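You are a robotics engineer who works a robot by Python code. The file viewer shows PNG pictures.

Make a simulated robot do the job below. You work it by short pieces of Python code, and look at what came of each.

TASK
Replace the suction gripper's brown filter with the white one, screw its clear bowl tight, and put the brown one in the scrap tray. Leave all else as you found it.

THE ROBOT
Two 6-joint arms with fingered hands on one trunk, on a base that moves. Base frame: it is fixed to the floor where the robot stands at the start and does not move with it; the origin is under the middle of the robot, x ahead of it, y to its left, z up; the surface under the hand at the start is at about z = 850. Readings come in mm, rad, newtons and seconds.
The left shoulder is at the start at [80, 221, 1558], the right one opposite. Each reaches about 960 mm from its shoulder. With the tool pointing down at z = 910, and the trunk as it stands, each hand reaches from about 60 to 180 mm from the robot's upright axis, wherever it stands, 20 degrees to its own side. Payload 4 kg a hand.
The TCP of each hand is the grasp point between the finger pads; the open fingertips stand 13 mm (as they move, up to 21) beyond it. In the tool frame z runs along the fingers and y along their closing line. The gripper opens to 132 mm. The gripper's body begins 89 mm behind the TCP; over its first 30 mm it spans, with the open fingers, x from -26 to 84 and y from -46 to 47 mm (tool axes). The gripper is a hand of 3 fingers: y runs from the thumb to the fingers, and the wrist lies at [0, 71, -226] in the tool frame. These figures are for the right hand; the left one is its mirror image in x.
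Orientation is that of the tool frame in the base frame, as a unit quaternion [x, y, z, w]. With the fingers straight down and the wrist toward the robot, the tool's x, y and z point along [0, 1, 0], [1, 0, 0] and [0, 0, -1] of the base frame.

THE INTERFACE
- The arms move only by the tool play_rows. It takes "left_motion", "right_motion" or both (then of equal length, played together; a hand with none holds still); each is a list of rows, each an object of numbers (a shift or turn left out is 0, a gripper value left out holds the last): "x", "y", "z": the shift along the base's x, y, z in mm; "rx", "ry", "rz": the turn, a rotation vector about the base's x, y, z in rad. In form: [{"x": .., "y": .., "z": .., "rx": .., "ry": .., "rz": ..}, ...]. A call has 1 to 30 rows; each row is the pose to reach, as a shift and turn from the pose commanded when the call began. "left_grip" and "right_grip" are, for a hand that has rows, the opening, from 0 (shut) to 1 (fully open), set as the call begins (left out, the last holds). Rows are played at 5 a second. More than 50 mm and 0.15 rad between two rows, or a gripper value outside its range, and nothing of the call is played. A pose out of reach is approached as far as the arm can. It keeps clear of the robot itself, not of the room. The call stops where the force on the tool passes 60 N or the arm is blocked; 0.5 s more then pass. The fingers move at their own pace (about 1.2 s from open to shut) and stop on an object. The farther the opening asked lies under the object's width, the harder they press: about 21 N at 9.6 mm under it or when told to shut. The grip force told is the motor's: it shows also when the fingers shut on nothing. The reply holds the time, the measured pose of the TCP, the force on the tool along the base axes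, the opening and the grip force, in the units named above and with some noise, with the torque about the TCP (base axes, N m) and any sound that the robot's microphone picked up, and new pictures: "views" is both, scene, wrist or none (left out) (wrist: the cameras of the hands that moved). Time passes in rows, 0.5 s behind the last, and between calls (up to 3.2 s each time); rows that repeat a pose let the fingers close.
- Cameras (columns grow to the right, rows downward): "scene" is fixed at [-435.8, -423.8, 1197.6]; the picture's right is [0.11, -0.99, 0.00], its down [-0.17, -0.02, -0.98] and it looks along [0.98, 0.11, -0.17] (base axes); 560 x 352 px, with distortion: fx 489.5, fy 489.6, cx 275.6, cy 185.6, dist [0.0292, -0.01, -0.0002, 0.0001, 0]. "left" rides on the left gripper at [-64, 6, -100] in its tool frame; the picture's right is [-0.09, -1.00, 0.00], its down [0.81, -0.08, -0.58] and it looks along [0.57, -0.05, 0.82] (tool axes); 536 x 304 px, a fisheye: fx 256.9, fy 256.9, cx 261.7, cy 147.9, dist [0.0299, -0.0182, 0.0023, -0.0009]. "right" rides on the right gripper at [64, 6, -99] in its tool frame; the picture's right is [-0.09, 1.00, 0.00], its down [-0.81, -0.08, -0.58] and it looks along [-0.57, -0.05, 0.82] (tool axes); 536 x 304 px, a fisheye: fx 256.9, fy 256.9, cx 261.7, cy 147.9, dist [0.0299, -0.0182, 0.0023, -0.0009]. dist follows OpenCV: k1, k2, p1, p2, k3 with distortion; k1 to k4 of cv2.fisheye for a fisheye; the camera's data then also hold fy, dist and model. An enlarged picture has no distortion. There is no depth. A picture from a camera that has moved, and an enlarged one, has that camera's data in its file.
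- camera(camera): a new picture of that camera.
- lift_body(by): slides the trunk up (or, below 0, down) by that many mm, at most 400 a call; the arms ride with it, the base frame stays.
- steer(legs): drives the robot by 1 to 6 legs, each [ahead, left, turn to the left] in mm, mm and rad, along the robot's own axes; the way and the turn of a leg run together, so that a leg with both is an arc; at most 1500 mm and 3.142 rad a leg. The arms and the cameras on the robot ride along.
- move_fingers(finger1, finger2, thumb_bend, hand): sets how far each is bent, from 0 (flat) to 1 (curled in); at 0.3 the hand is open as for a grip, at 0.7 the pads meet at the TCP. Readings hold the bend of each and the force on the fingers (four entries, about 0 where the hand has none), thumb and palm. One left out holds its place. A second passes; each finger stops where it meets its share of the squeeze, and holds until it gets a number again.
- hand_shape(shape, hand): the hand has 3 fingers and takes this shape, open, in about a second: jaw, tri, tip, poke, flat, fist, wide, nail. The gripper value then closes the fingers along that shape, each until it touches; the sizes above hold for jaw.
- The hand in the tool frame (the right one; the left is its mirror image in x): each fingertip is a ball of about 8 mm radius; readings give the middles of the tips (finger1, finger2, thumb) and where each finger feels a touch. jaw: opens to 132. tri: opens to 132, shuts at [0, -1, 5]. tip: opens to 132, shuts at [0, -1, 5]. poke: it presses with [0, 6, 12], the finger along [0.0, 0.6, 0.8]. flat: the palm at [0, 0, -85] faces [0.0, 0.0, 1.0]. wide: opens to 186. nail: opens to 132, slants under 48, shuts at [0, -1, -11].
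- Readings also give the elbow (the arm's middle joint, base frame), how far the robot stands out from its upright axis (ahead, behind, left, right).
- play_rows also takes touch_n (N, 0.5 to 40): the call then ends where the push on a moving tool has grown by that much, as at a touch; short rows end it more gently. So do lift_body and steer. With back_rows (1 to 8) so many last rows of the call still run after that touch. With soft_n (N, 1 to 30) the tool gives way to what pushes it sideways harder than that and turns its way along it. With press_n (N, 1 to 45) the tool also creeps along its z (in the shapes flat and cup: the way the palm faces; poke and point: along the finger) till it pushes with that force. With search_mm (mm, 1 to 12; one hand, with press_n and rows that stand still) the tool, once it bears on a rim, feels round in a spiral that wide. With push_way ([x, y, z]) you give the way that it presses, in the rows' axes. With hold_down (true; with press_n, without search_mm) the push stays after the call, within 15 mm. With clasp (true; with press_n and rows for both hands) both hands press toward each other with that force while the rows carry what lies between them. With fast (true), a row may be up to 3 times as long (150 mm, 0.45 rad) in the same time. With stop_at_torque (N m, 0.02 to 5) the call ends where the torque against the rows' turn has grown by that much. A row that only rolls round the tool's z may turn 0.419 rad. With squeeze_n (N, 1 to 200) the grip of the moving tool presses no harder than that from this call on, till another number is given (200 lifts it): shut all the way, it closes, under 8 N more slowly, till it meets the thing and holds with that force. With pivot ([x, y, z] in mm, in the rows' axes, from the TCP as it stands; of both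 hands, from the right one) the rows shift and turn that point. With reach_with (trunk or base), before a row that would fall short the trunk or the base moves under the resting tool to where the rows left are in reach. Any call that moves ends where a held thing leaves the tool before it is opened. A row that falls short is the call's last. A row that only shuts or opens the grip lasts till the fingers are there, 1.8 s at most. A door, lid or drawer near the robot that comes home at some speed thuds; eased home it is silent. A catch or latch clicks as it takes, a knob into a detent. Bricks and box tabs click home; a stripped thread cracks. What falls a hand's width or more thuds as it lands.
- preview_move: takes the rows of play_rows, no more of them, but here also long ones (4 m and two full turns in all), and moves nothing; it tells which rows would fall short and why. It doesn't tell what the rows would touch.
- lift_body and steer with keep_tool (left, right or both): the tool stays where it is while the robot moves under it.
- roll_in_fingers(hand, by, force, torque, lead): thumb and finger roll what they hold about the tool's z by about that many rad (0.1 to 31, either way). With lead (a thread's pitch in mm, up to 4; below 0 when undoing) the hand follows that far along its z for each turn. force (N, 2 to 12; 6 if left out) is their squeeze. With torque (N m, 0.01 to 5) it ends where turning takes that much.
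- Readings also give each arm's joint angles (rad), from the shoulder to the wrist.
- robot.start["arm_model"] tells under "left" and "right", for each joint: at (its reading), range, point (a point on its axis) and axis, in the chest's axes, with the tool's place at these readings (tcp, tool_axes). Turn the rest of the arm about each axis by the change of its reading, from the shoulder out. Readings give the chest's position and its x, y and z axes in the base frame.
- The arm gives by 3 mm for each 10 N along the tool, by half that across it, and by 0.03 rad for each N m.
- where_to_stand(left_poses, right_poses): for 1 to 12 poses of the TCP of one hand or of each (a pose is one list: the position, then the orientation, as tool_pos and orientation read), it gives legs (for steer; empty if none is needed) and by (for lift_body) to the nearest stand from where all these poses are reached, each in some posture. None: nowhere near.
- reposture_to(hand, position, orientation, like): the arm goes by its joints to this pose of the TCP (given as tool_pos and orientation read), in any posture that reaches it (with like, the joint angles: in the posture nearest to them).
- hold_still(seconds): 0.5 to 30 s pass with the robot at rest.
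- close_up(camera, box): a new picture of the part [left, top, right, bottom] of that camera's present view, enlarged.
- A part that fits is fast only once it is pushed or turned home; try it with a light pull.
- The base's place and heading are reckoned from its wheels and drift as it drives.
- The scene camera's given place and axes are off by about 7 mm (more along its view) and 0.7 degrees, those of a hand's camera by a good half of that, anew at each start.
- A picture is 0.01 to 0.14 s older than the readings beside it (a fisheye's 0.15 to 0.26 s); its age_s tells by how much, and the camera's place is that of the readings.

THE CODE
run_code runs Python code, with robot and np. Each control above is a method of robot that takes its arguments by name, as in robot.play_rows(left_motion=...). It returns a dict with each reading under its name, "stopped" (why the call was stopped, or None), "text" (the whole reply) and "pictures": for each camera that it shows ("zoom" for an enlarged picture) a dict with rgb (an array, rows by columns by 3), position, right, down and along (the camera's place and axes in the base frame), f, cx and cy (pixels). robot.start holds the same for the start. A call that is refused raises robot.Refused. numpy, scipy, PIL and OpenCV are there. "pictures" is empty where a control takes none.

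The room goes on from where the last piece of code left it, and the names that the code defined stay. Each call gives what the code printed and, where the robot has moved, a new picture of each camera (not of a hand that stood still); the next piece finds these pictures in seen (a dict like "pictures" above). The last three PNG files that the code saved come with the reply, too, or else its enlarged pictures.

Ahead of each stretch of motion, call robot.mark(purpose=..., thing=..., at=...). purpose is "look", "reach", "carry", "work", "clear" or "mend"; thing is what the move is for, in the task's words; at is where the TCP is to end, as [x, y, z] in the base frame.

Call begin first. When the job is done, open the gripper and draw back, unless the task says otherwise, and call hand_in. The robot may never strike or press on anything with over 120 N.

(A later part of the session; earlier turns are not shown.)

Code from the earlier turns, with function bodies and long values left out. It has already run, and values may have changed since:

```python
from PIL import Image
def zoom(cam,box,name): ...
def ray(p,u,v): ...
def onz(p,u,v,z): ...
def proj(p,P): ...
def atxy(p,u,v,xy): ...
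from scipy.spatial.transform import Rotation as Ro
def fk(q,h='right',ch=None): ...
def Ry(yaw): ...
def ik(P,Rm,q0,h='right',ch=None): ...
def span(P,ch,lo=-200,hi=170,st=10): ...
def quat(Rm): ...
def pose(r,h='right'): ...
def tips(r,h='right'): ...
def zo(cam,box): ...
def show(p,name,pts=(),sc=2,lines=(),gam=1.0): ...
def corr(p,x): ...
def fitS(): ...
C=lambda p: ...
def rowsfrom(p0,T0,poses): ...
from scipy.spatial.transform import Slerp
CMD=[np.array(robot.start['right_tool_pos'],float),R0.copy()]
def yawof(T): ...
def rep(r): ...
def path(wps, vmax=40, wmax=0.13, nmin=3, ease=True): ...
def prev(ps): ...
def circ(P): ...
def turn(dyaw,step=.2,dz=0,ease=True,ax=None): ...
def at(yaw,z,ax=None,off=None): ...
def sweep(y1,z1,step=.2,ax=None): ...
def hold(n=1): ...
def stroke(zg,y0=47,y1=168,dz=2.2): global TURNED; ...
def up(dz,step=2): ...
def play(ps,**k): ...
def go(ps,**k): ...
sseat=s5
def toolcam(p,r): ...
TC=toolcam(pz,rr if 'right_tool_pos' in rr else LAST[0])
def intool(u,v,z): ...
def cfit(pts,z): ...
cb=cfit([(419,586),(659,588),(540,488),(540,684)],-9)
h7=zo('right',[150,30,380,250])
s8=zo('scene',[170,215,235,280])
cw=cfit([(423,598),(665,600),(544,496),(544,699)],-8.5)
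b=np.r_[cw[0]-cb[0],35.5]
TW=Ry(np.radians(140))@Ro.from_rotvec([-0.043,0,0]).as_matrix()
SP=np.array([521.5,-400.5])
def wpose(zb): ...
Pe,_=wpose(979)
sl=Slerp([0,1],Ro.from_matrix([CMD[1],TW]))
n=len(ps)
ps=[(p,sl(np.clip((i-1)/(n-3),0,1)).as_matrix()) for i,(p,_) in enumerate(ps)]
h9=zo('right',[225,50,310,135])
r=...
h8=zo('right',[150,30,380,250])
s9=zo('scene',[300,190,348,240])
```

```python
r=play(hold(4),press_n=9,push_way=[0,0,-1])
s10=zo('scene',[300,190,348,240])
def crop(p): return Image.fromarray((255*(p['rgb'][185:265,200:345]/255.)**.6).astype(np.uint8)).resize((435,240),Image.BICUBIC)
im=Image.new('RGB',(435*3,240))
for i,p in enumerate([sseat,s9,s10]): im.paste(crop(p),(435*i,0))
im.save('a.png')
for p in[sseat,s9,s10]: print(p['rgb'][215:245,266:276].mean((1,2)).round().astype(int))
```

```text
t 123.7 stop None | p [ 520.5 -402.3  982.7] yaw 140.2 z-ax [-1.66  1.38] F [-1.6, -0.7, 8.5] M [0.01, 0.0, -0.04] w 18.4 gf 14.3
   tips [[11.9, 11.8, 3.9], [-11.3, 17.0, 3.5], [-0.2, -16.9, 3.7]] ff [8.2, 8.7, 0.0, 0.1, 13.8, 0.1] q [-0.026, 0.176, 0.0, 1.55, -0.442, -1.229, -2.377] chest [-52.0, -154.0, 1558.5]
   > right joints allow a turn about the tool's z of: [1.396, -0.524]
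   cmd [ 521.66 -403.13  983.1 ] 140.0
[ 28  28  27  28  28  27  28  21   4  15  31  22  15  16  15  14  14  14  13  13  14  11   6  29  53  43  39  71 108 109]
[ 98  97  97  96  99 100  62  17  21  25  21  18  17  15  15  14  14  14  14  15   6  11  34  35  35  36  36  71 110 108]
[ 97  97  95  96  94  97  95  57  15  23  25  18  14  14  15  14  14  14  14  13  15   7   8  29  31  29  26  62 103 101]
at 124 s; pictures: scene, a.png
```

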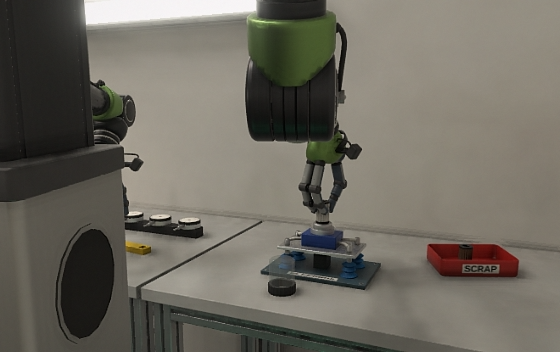

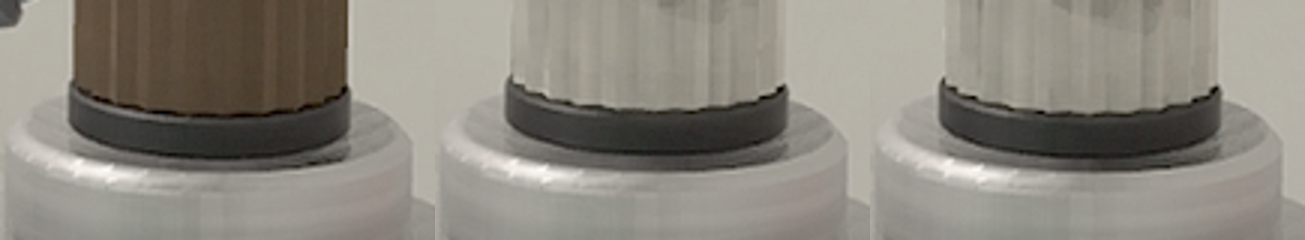

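```python
rr=robot.camera(camera='scene');print(rr.get('right_force'),rr.get('right_tool_pos'))
F=rr.get('right_force')
CMD[0][2]=981.5 if F is None else 982.7-0.3*F[2]
print(CMD[0])
robot.mark(purpose='clear',thing='white filter',at=[519,-401,1018])
TU=Ry(np.radians(140))
ps=hold()+[(CMD[0]+[0,0,5],CMD[1]),(np.array([521,-402,1001.]),Slerp([0,1],Ro.from_matrix([CMD[1],TU]))(.5).as_matrix()),(np.array([518,-400,1018.]),TU)]
keep=list(CMD);CMD[0],CMD[1]=ps[-1]
ps2=path([(490,-383,1027,145),(445,-356,1016,154),(408,-335,975,164),(400,-330,935,168),(400,-330,871,168)],vmax=28,ease=False)
CMD[0],CMD[1]=keep
last=ps2[-1];ps2=ps2[:-1]+[(last[0]*.7+ps2[-2][0]*.3,last[1]),last]
print(np.array([p for p,_ in ps2]))
r=go(ps+ps2,right_grip=.52,squeeze_n=200)
h9=zo('right',[150,30,380,250]);show(h9,'b.png',gam=.7)
s10=zo('scene',[300,190,348,240]);show(s10,'c.png',gam=.6)
s6b=zo('scene',[250,240,310,300]);show(s6b,'a.png',gam=.6)
```

```text
None None
[ 521.66 -403.13  981.5 ]
[[ 497.54 -387.56 1026.21]
 [ 475.92 -374.48 1025.64]
 [ 454.76 -361.75 1019.87]
 [ 434.72 -350.11 1009.77]
 [ 418.16 -340.83  993.03]
 [ 406.8  -334.26  971.47]
 [ 400.93 -330.59  947.09]
 [ 400.   -330.    921.77]
 [ 400.   -330.    896.39]
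 [ 400.   -330.    878.62]
 [ 400.   -330.    871.  ]]
t 129.2 stop None | p [ 398.5 -329.8  868.7] yaw 168.1 z-ax [0.02 0.16] F [-0.6, 0.2, 0.4] M [-0.02, -0.01, -0.05] w 67.5 gf 0.1
   tips [[12.1, 42.0, 5.0], [-12.4, 41.3, 5.1], [0.0, -43.5, 3.9]] ff [0.0, 0.1, 0.0, 0.0, 0.1, 0.1] q [-0.195, -0.166, 0.0, 1.59, -0.358, -0.798, -2.569] chest [-51.9, -154.6, 1558.2]
   > right joints allow a turn about the tool's z of: [2.269, -0.175]
   cmd [ 400. -330.  871.] 168.0
at 129 s; pictures: scene, right, b.png, c.png, a.png
```

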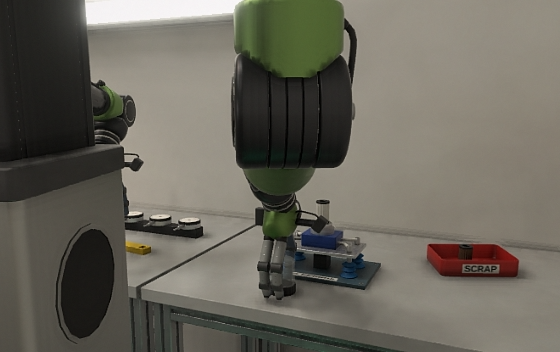

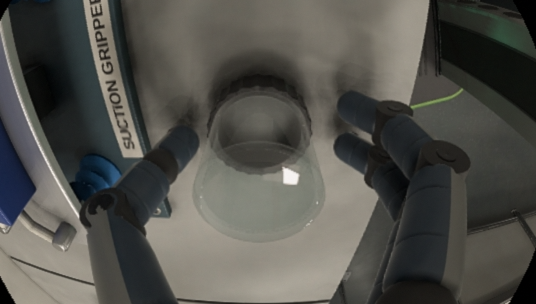

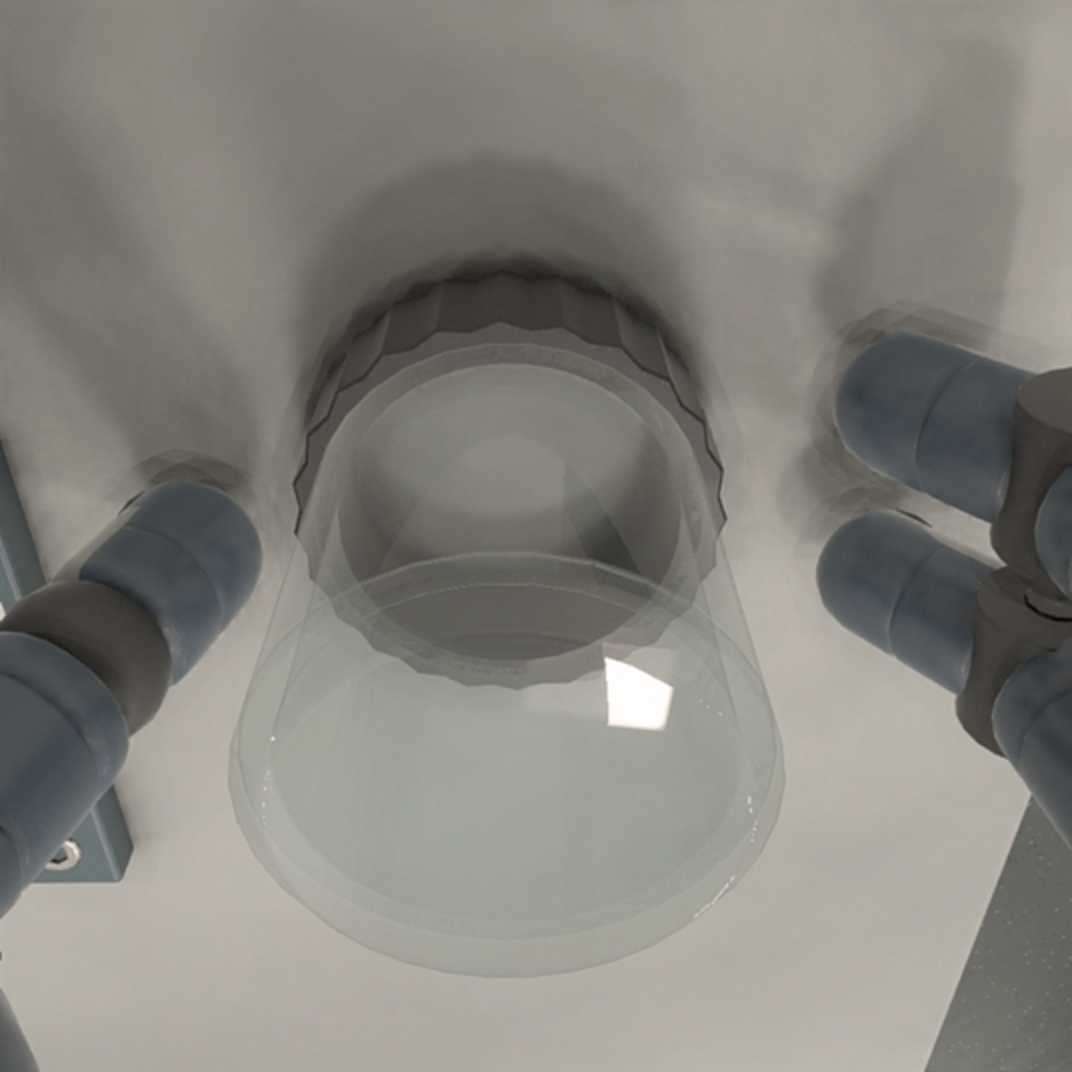

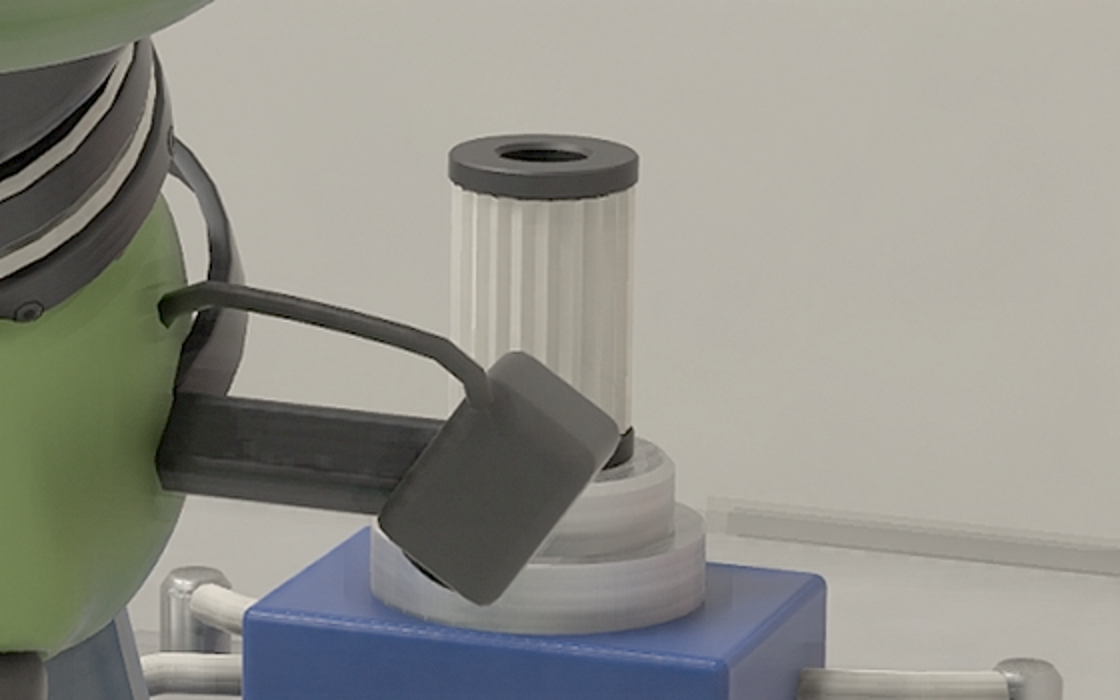

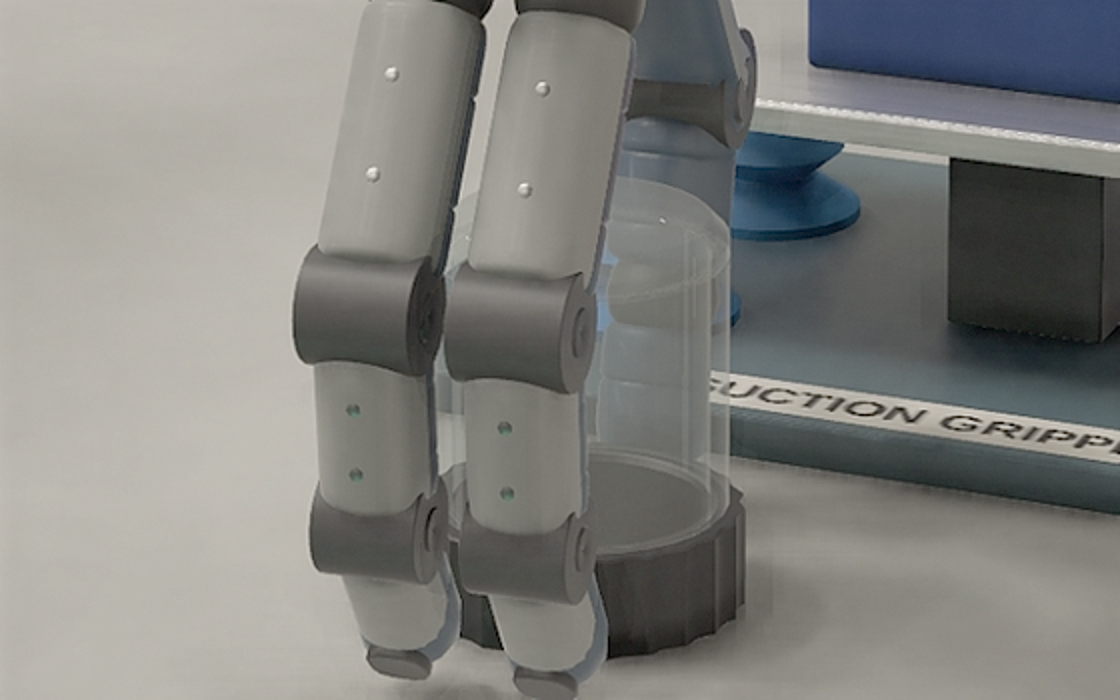

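```python
CMD[0]=np.array([399.3,-329.9,868.8])
robot.mark(purpose='reach',thing='clear bowl',at=[400.5,-330,866.3])
P=CMD[0]+CMD[1]@np.array([0,-1.2,2.5])
r=play([(P,CMD[1])])
r=play(hold(3),right_grip=0)
print(r.get('right_touch'),circ(r['right_fingertips']))
h9=zo('right',[150,30,380,250]);show(h9,'b.png',gam=.7)
s6b=zo('scene',[250,240,310,300]);show(s6b,'a.png',gam=.6)
```

```text
t 129.7 stop None | p [ 398.1 -329.9  865.6] yaw 168.1 z-ax [-0.07  0.09] F [-0.4, -0.2, -0.5] M [-0.03, -0.03, 0.01] w 67.5 gf 0.2
   tips [[12.1, 42.0, 5.0], [-12.4, 41.3, 5.1], [0.0, -43.5, 3.9]] ff [0.1, 0.1, 0.0, 0.0, 0.0, 0.0] q [-0.195, -0.162, 0.0, 1.578, -0.361, -0.791, -2.567] chest [-51.8, -154.6, 1558.2]
   > right joints allow a turn about the tool's z of: [2.269, -0.175]
   cmd [ 400.47 -330.15  866.3 ] 168.0
t 131.6 stop None | p [ 398.1 -329.9  865.7] yaw 168.1 z-ax [0.02 0.16] F [-0.4, 0.0, -0.5] M [0.0, -0.01, -0.01] w 43.6 gf 21.3
   tips [[12.2, 30.1, 5.2], [-11.5, 29.8, 5.6], [0.2, -28.9, 3.3]] ff [10.5, 9.9, 0.1, 0.0, 20.1, 0.1] q [-0.195, -0.162, 0.0, 1.578, -0.361, -0.791, -2.567] chest [-51.9, -154.6, 1558.2]
   > right joints allow a turn about the tool's z of: [2.269, -0.175]
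   cmd [ 400.47 -330.15  866.3 ] 168.0
[[9.3, 25.4, 5.1], [-8.6, 24.9, 4.7], [0.1, -23.2, 2.3]] (array([0.71, 1.72]), np.float64(30.62134723901188))
at 132 s; pictures: scene, right, b.png, a.png
```

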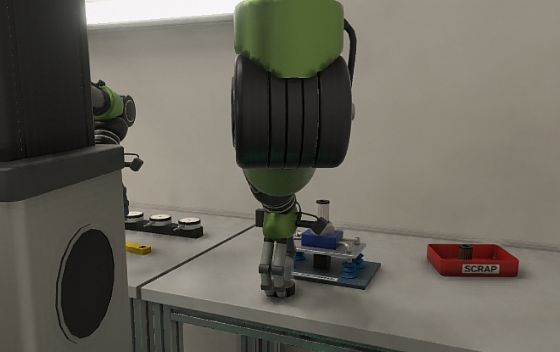

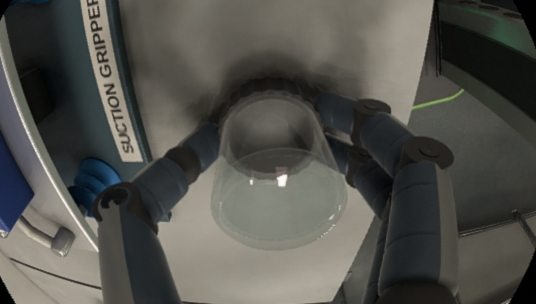

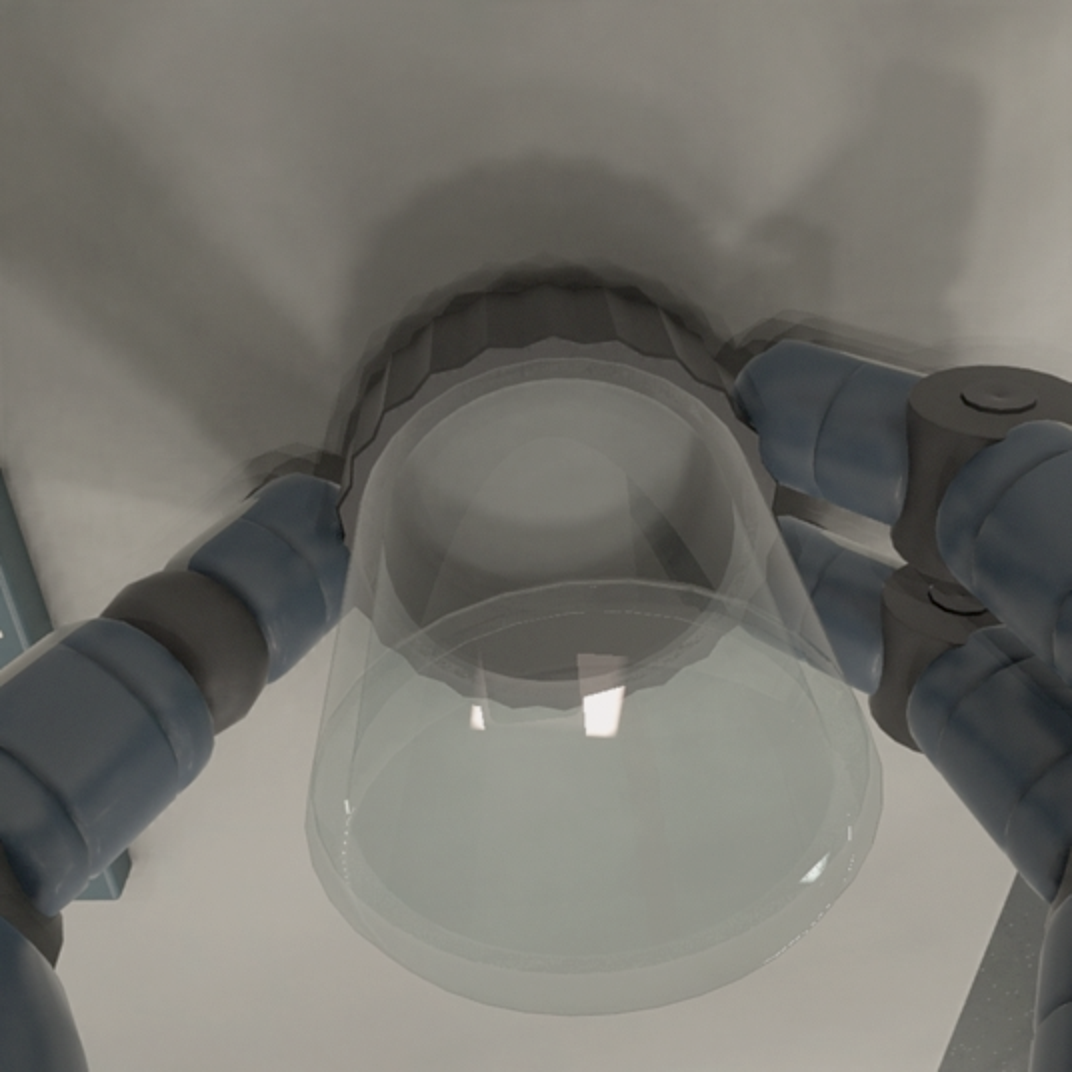

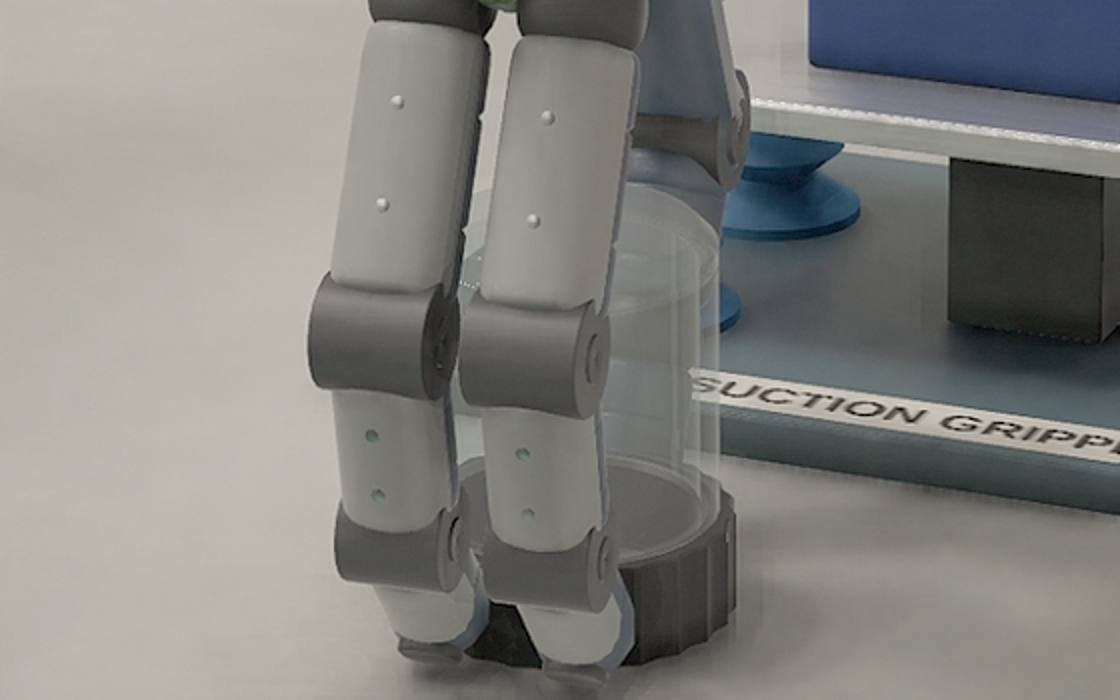

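```python
def rfit(pts,Rr):
    from scipy.optimize import brentq
    z=brentq(lambda z:cfit(pts,z)[1]-Rr,-70,40);return np.r_[cfit(pts,z)[0],z]
col0=[(503,322),(562,327),(617,347),(665,381),(701,423),(724,471),(443,331),(386,353),(340,390),(309,435),(294,484),(514,689),(572,682),(456,684),(402,660)]
sh0=[(229,775),(785,770),(510,977),(520,552)]
col1=[(557,338),(618,343),(674,367),(497,347),(435,374),(385,412),(351,459),(339,508),(543,709),(601,700),(657,681),(480,705),(426,680)]
sh1=[(305,825),(883,790),(585,1016),(620,579)]
shf=[(250,815),(816,790),(532,1003),(545,578)]
print(cfit(col0,3),cfit(sh0,-38))
Rc=cfit(col0,3)[1];Rs=cfit(sh0,-38)[1]
c0,s0,c1,s1_,sf=rfit(col0,Rc),rfit(sh0,Rs),rfit(col1,Rc),rfit(sh1,Rs),rfit(shf,Rs)
print(c0,s0,c1,s1_,sf,sep='\n')
print('fixed z',cfit(col1,0),cfit(sh1,-41),cfit(shf,-40.5))
print('axis0',(s0-c0)/41*57.3,'axis1',(s1_-c1)/41*57.3)
th=np.linspace(0,2*np.pi,200)
ring=lambda c,R_:np.c_[c[0]+R_*np.cos(th),c[1]+R_*np.sin(th),np.full(200,c[2])]
q=dict(TC);q['rgb']=h9['rgb'];show(q,'a.png',lines=[ring(c1,Rc),ring(s1_,Rs)],gam=.6)
```

```text
(array([-0.16, -0.89]), np.float64(24.801472186124663)) (array([-1.48, -0.96]), np.float64(24.140423477022974))
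[-0.16 -0.89  3.  ]
[ -1.48  -0.96 -38.  ]
[-1.43  3.89  0.08]
[ -1.53   5.95 -42.44]
[ -2.19   1.07 -40.46]
fixed z (array([-1.37,  3.89]), np.float64(24.78106483940937)) (array([-3.19,  5.95]), np.float64(24.75539126123315)) (array([-2.14,  1.07]), np.float64(24.122133181320162))
axis0 [ -1.84  -0.1  -57.3 ] axis1 [ -0.14   2.88 -59.43]
at 132 s; pictures: a.png
```

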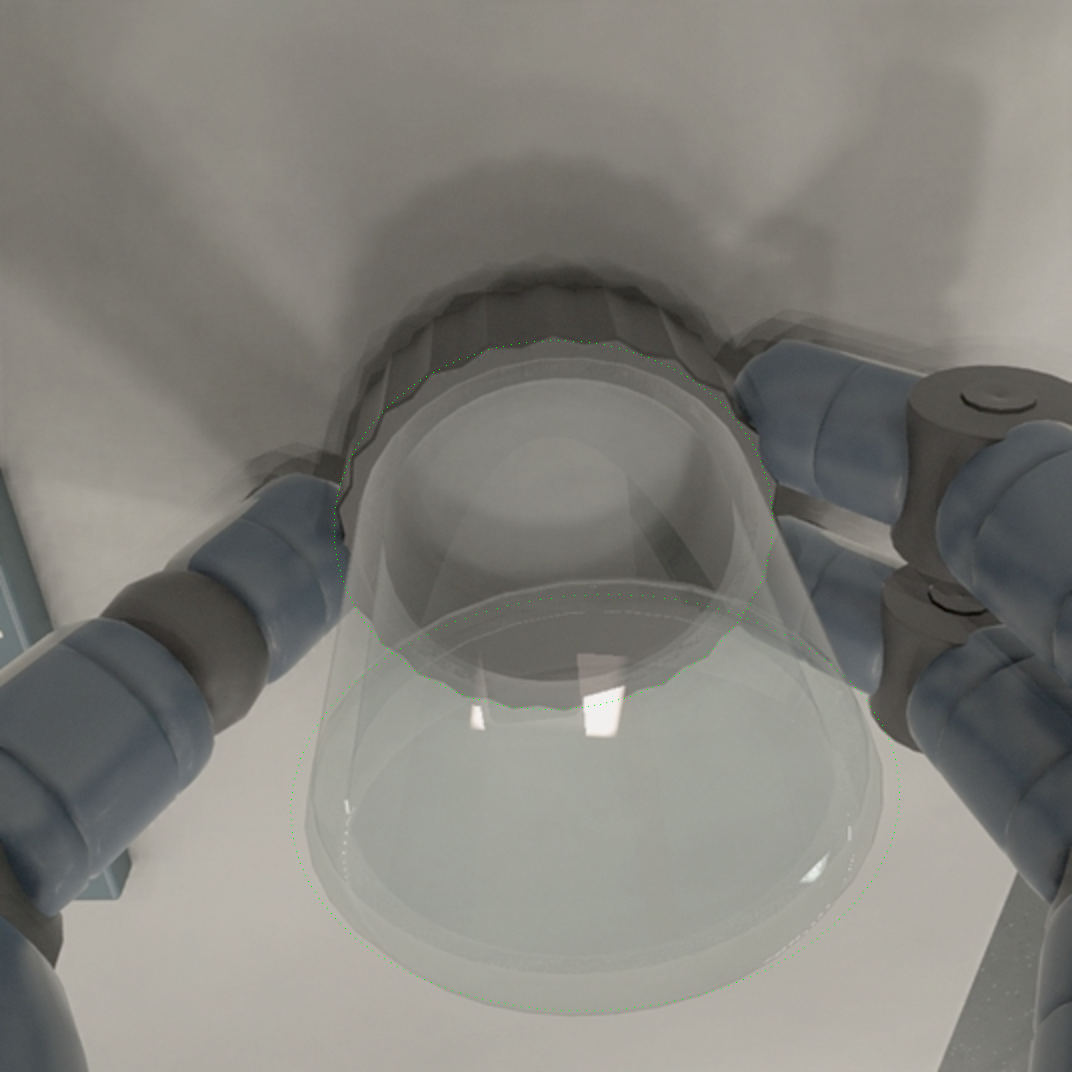

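```python
bb=np.array([-0.2,0.9,16.5]);TILT=Ro.from_rotvec([-0.05,0,0]).as_matrix()
AXB=np.array([521.7,-400.3])
def bpose(yaw,zb):
    T=Ry(np.radians(yaw))@TILT;return np.r_[AXB,zb]-T@bb,T
Pe,TB=bpose(168,956);print(Pe)
ps=path([(400.5,-330,905,168),(412,-337,975,168),(462,-366,1026,168),(Pe[0]-4,Pe[1]+2.3,1029,168),(Pe[0],Pe[1],1016,168)],vmax=28,ease=False)
ps=[(CMD[0]+[0,0,6],CMD[1])]+ps
ps+=[(np.r_[Pe[:2],z],TB) for z in(1008,998,987,978,Pe[2])]
sl=Slerp([0,1],Ro.from_matrix([CMD[1],TB]))
ps=[(p,sl(np.clip((i-1)/6,0,1)).as_matrix()) for i,(p,_) in enumerate(ps)]
print(np.array([p for p,_ in ps]))
robot.mark(purpose='carry',thing='clear bowl',at=list(bpose(168,945)[0]))
r=go(ps)
h10=zo('right',[150,30,380,250]);show(h10,'b.png',gam=.7)
s10=zo('scene',[300,185,348,235]);show(s10,'c.png',gam=.6)
```

```text
[ 523.34 -400.85  972.43]
[[ 400.47 -330.15  872.3 ]
 [ 400.49 -330.    893.35]
 [ 401.19 -330.42  920.37]
 [ 404.94 -332.71  947.05]
 [ 411.37 -336.62  973.01]
 [ 423.18 -343.57  996.17]
 [ 440.08 -353.37 1014.79]
 [ 461.19 -365.53 1025.89]
 [ 484.64 -378.89 1027.73]
 [ 508.16 -392.2  1028.76]
 [ 523.34 -400.85 1016.  ]
 [ 523.34 -400.85 1008.  ]
 [ 523.34 -400.85  998.  ]
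 [ 523.34 -400.85  987.  ]
 [ 523.34 -400.85  978.  ]
 [ 523.34 -400.85  972.43]]
t 135.3 stop None | p [ 523.7 -401.9  971.6] yaw 168.1 z-ax [-2.69  0.77] F [1.1, 0.8, -0.9] M [0.0, 0.03, 0.0] w 43.6 gf 21.2
   tips [[12.2, 30.1, 5.2], [-12.3, 28.6, 4.9], [0.2, -28.9, 3.3]] ff [11.2, 10.0, 0.0, 0.0, 20.4, 0.1] q [0.031, 0.152, 0.0, 1.553, -0.117, -1.063, -2.943] chest [-52.0, -155.1, 1557.9]
   > right joints allow a turn about the tool's z of: [1.92, 0.0]
   cmd [ 523.34 -400.85  972.43] 168.0
at 135 s; pictures: scene, right, b.png, c.png
```

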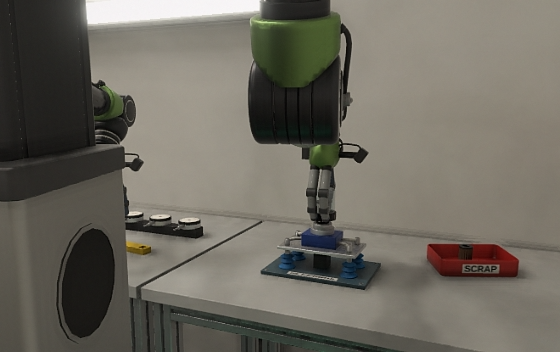

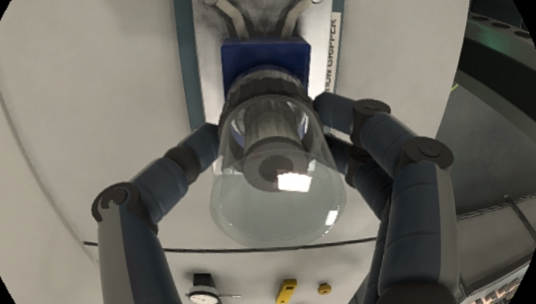

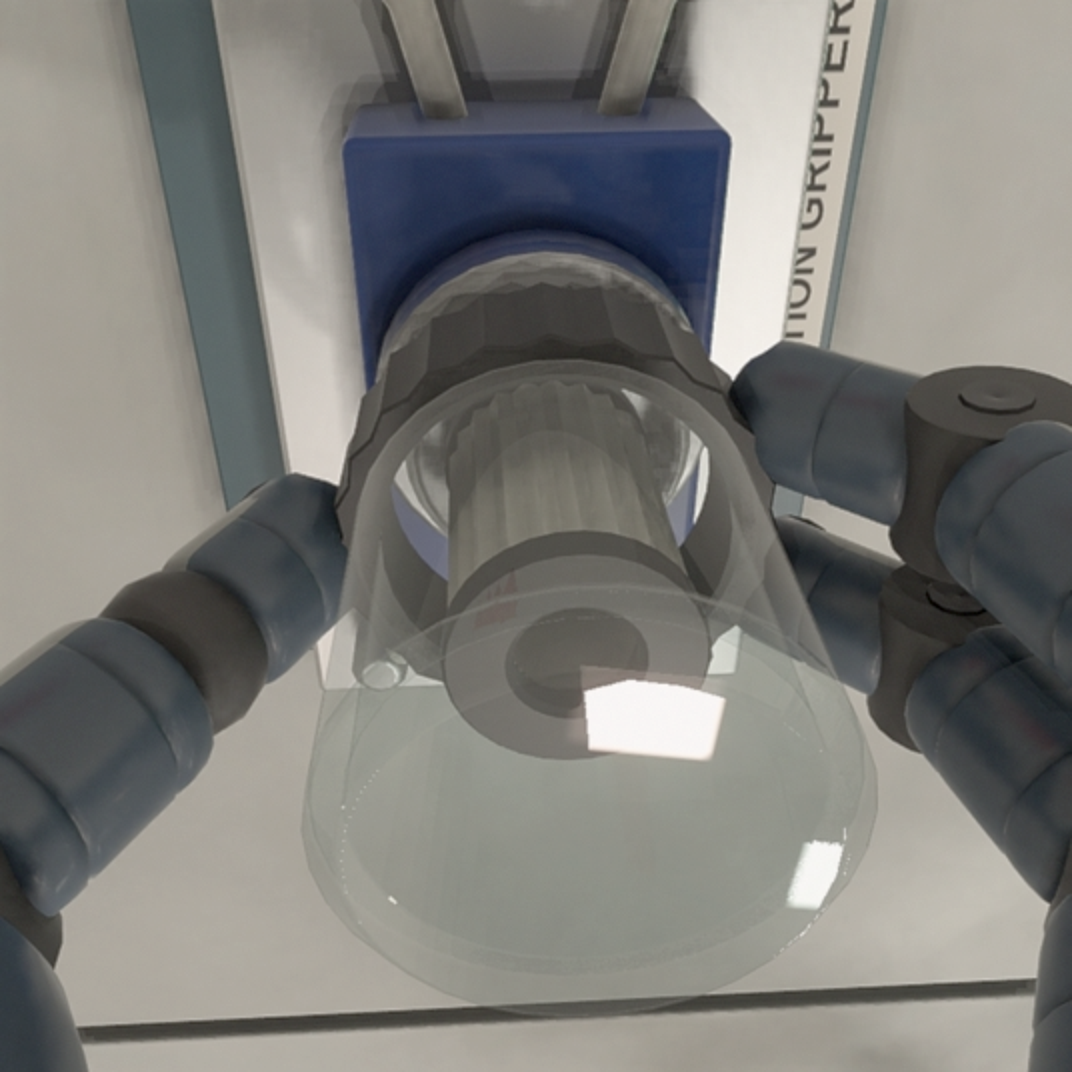

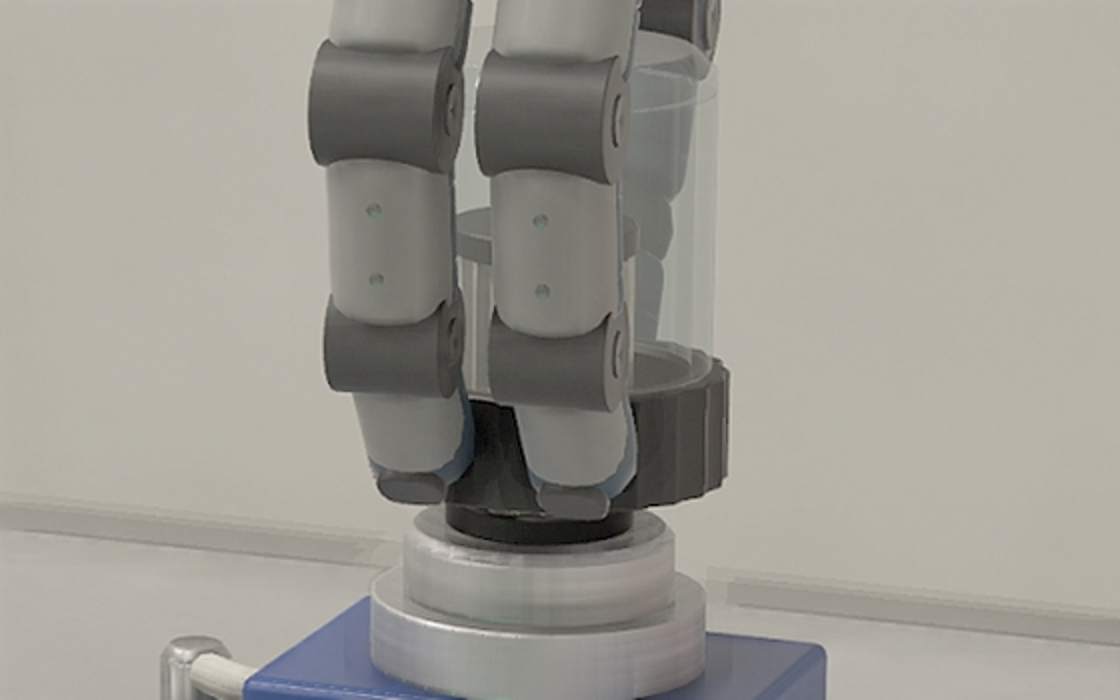

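```python
ft=[(444,662),(710,648),(580,553),(575,759)]
Rf=cb[1]
f_=rfit(ft,Rf);print(f_,cfit(ft,-22))
col2=[(553,338),(615,343),(671,366),(493,346),(432,373),(382,412),(348,459),(335,508)]
sh2=[(302,825),(877,790),(585,1018),(618,581)]
print(cfit(sh2,-41))
# head's lower flange (top face z=939) in the tool frame
zt=(CMD[0][2]-939)
print('flange',cfit([(545,253),(480,264),(420,305),(610,268),(668,305),(690,340),(388,350)],zt))
print('bowl axis at -22', (np.array([-1.37,3.8])+(cfit(sh2,-41)[0]-[-1.37,3.8])*22/41))
```

```text
[ -0.86   5.69 -21.54] (array([-0.48,  5.69]), np.float64(12.753738838187003))
(array([-3.44,  5.61]), np.float64(24.76900055262232))
flange (array([-1.43,  3.19]), np.float64(22.880984892447852))
bowl axis at -22 [-2.48  4.77]
at 135 s; pictures: none, as the robot has not moved
```

```python
AXB=np.array([520.8,-399.1])
ps=[bpose(168,z) for z in(954.5,952,949.5,947.5,946,944.5,943,941.5)]
r=play(ps,touch_n=4)
h10=zo('right',[150,30,380,250]);show(h10,'b.png',gam=.7)
s10=zo('scene',[300,190,348,240]);show(s10,'c.png',gam=.6)
```

```text
t 137.4 stop stopped in row 8 (right hand): the force on the tool changed by as much as was asked; the commanded pose now lies on the row's line, as far along as the tool got | p [ 524.1 -400.6  961.8] yaw 168.0 z-ax [-2.46  0.67] F [-0.9, -1.9, 1.0] M [-0.07, -0.14, -0.01] w 43.6 gf 21.4
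   tips [[12.2, 30.1, 5.2], [-12.3, 28.6, 4.9], [0.2, -28.9, 3.3]] ff [12.0, 10.2, 0.0, 0.0, 21.0, 0.1] q [0.026, 0.148, 0.0, 1.529, -0.124, -1.03, -2.932] chest [-50.5, -155.6, 1558.3]
   > right joints allow a turn about the tool's z of: [2.094, 0.0]
   > stopped in row 8 (right hand): the force on the tool changed by as much as was asked; the commanded pose now lies on the row's line, as far along as the tool got
   cmd [ 522.44 -399.65  961.8 ] 168.0
at 137 s; pictures: scene, right, b.png, c.png
```

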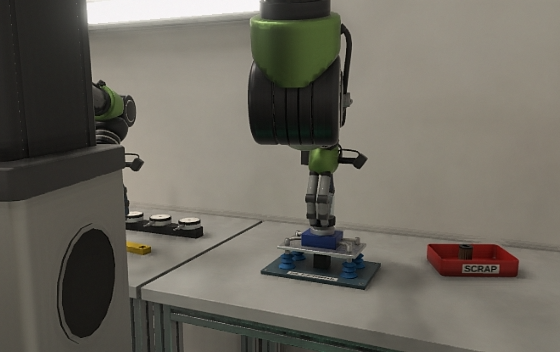

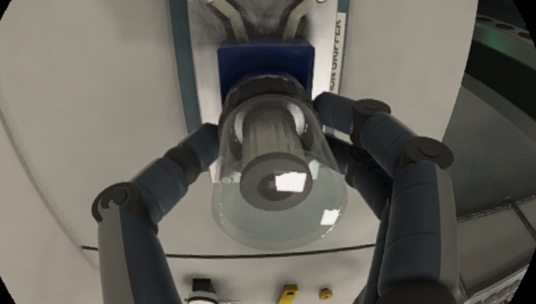

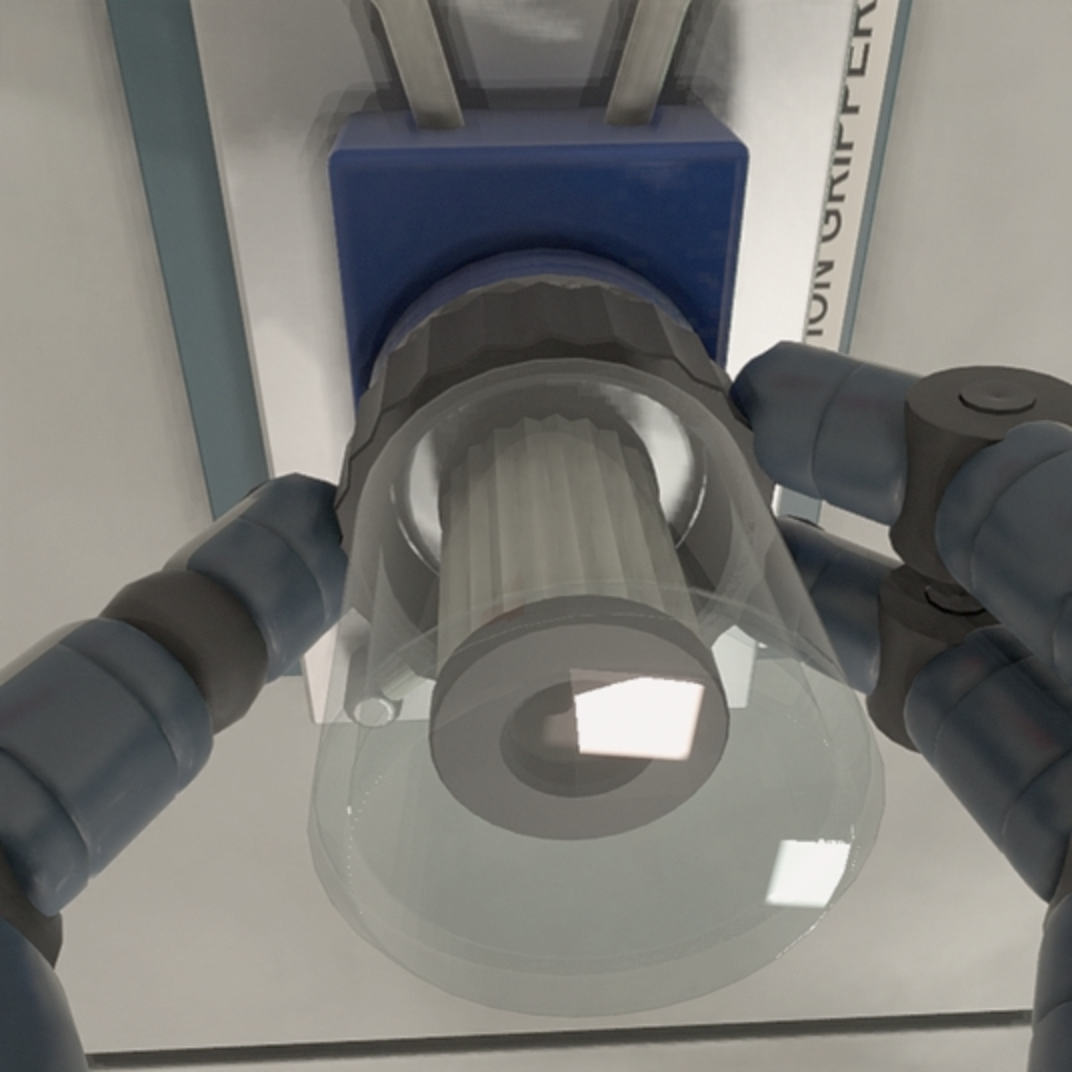

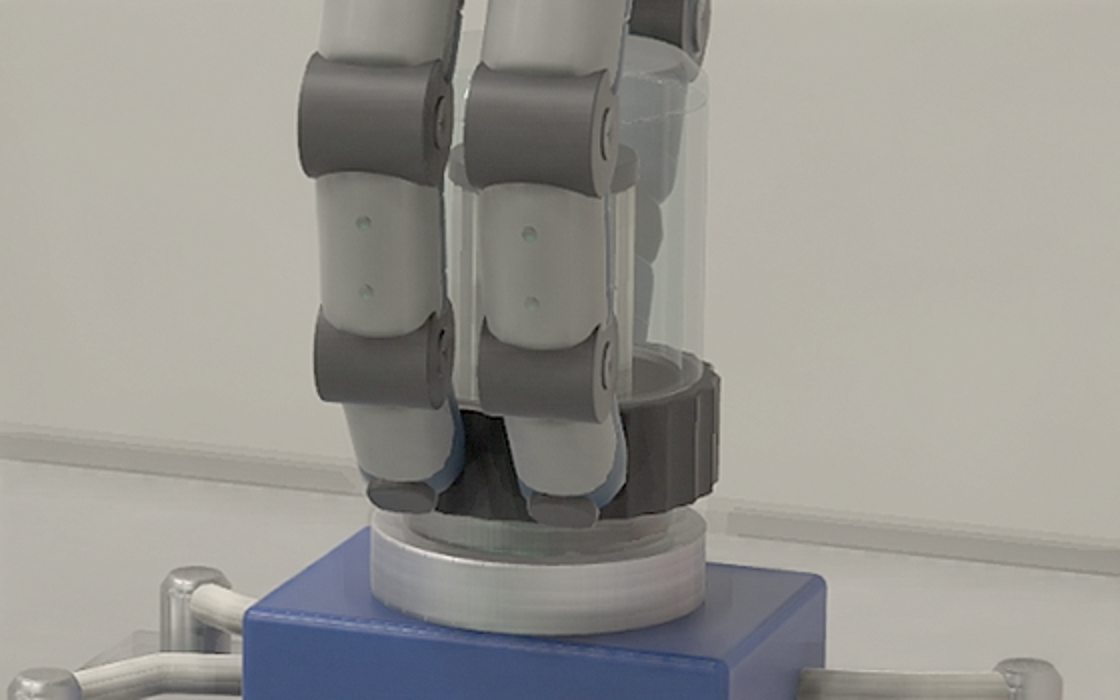

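```python
AXB=np.array([520.7,-399.4])
zb=CMD[0][2]-16.43
ys=np.r_[168,165,np.linspace(157,54,10),48]
ps=[bpose(y,zb-1.2-(168-y)/360*2) for y in ys]
robot.mark(purpose='work',thing='clear bowl',at=list(ps[-1][0]))
r=go(ps,stop_at_torque=.25)
h10=zo('right',[150,30,380,250]);show(h10,'b.png',gam=.7)
s11=zo('scene',[300,190,348,240]);show(s11,'c.png',gam=.6)
```

```text
t 140.6 stop None | p [ 520.8 -401.   958.6] yaw 47.8 z-ax [1.77 1.4 ] F [4.2, -2.6, 1.5] M [-0.15, 0.07, 0.07] w 43.3 gf 20.8
   tips [[11.5, 28.7, 5.4], [-11.9, 28.2, 5.1], [0.1, -29.6, 4.1]] ff [10.9, 11.6, 0.0, 0.1, 19.5, 0.1] q [-0.042, 0.436, 0.0, 1.117, -0.506, -1.993, -0.897] chest [-49.5, -154.7, 1557.5]
   > right joints allow a turn about the tool's z of: [0.0, -2.094]
   cmd [ 519.4  -400.55  959.93] 48.0
at 141 s; pictures: scene, right, b.png, c.png
```

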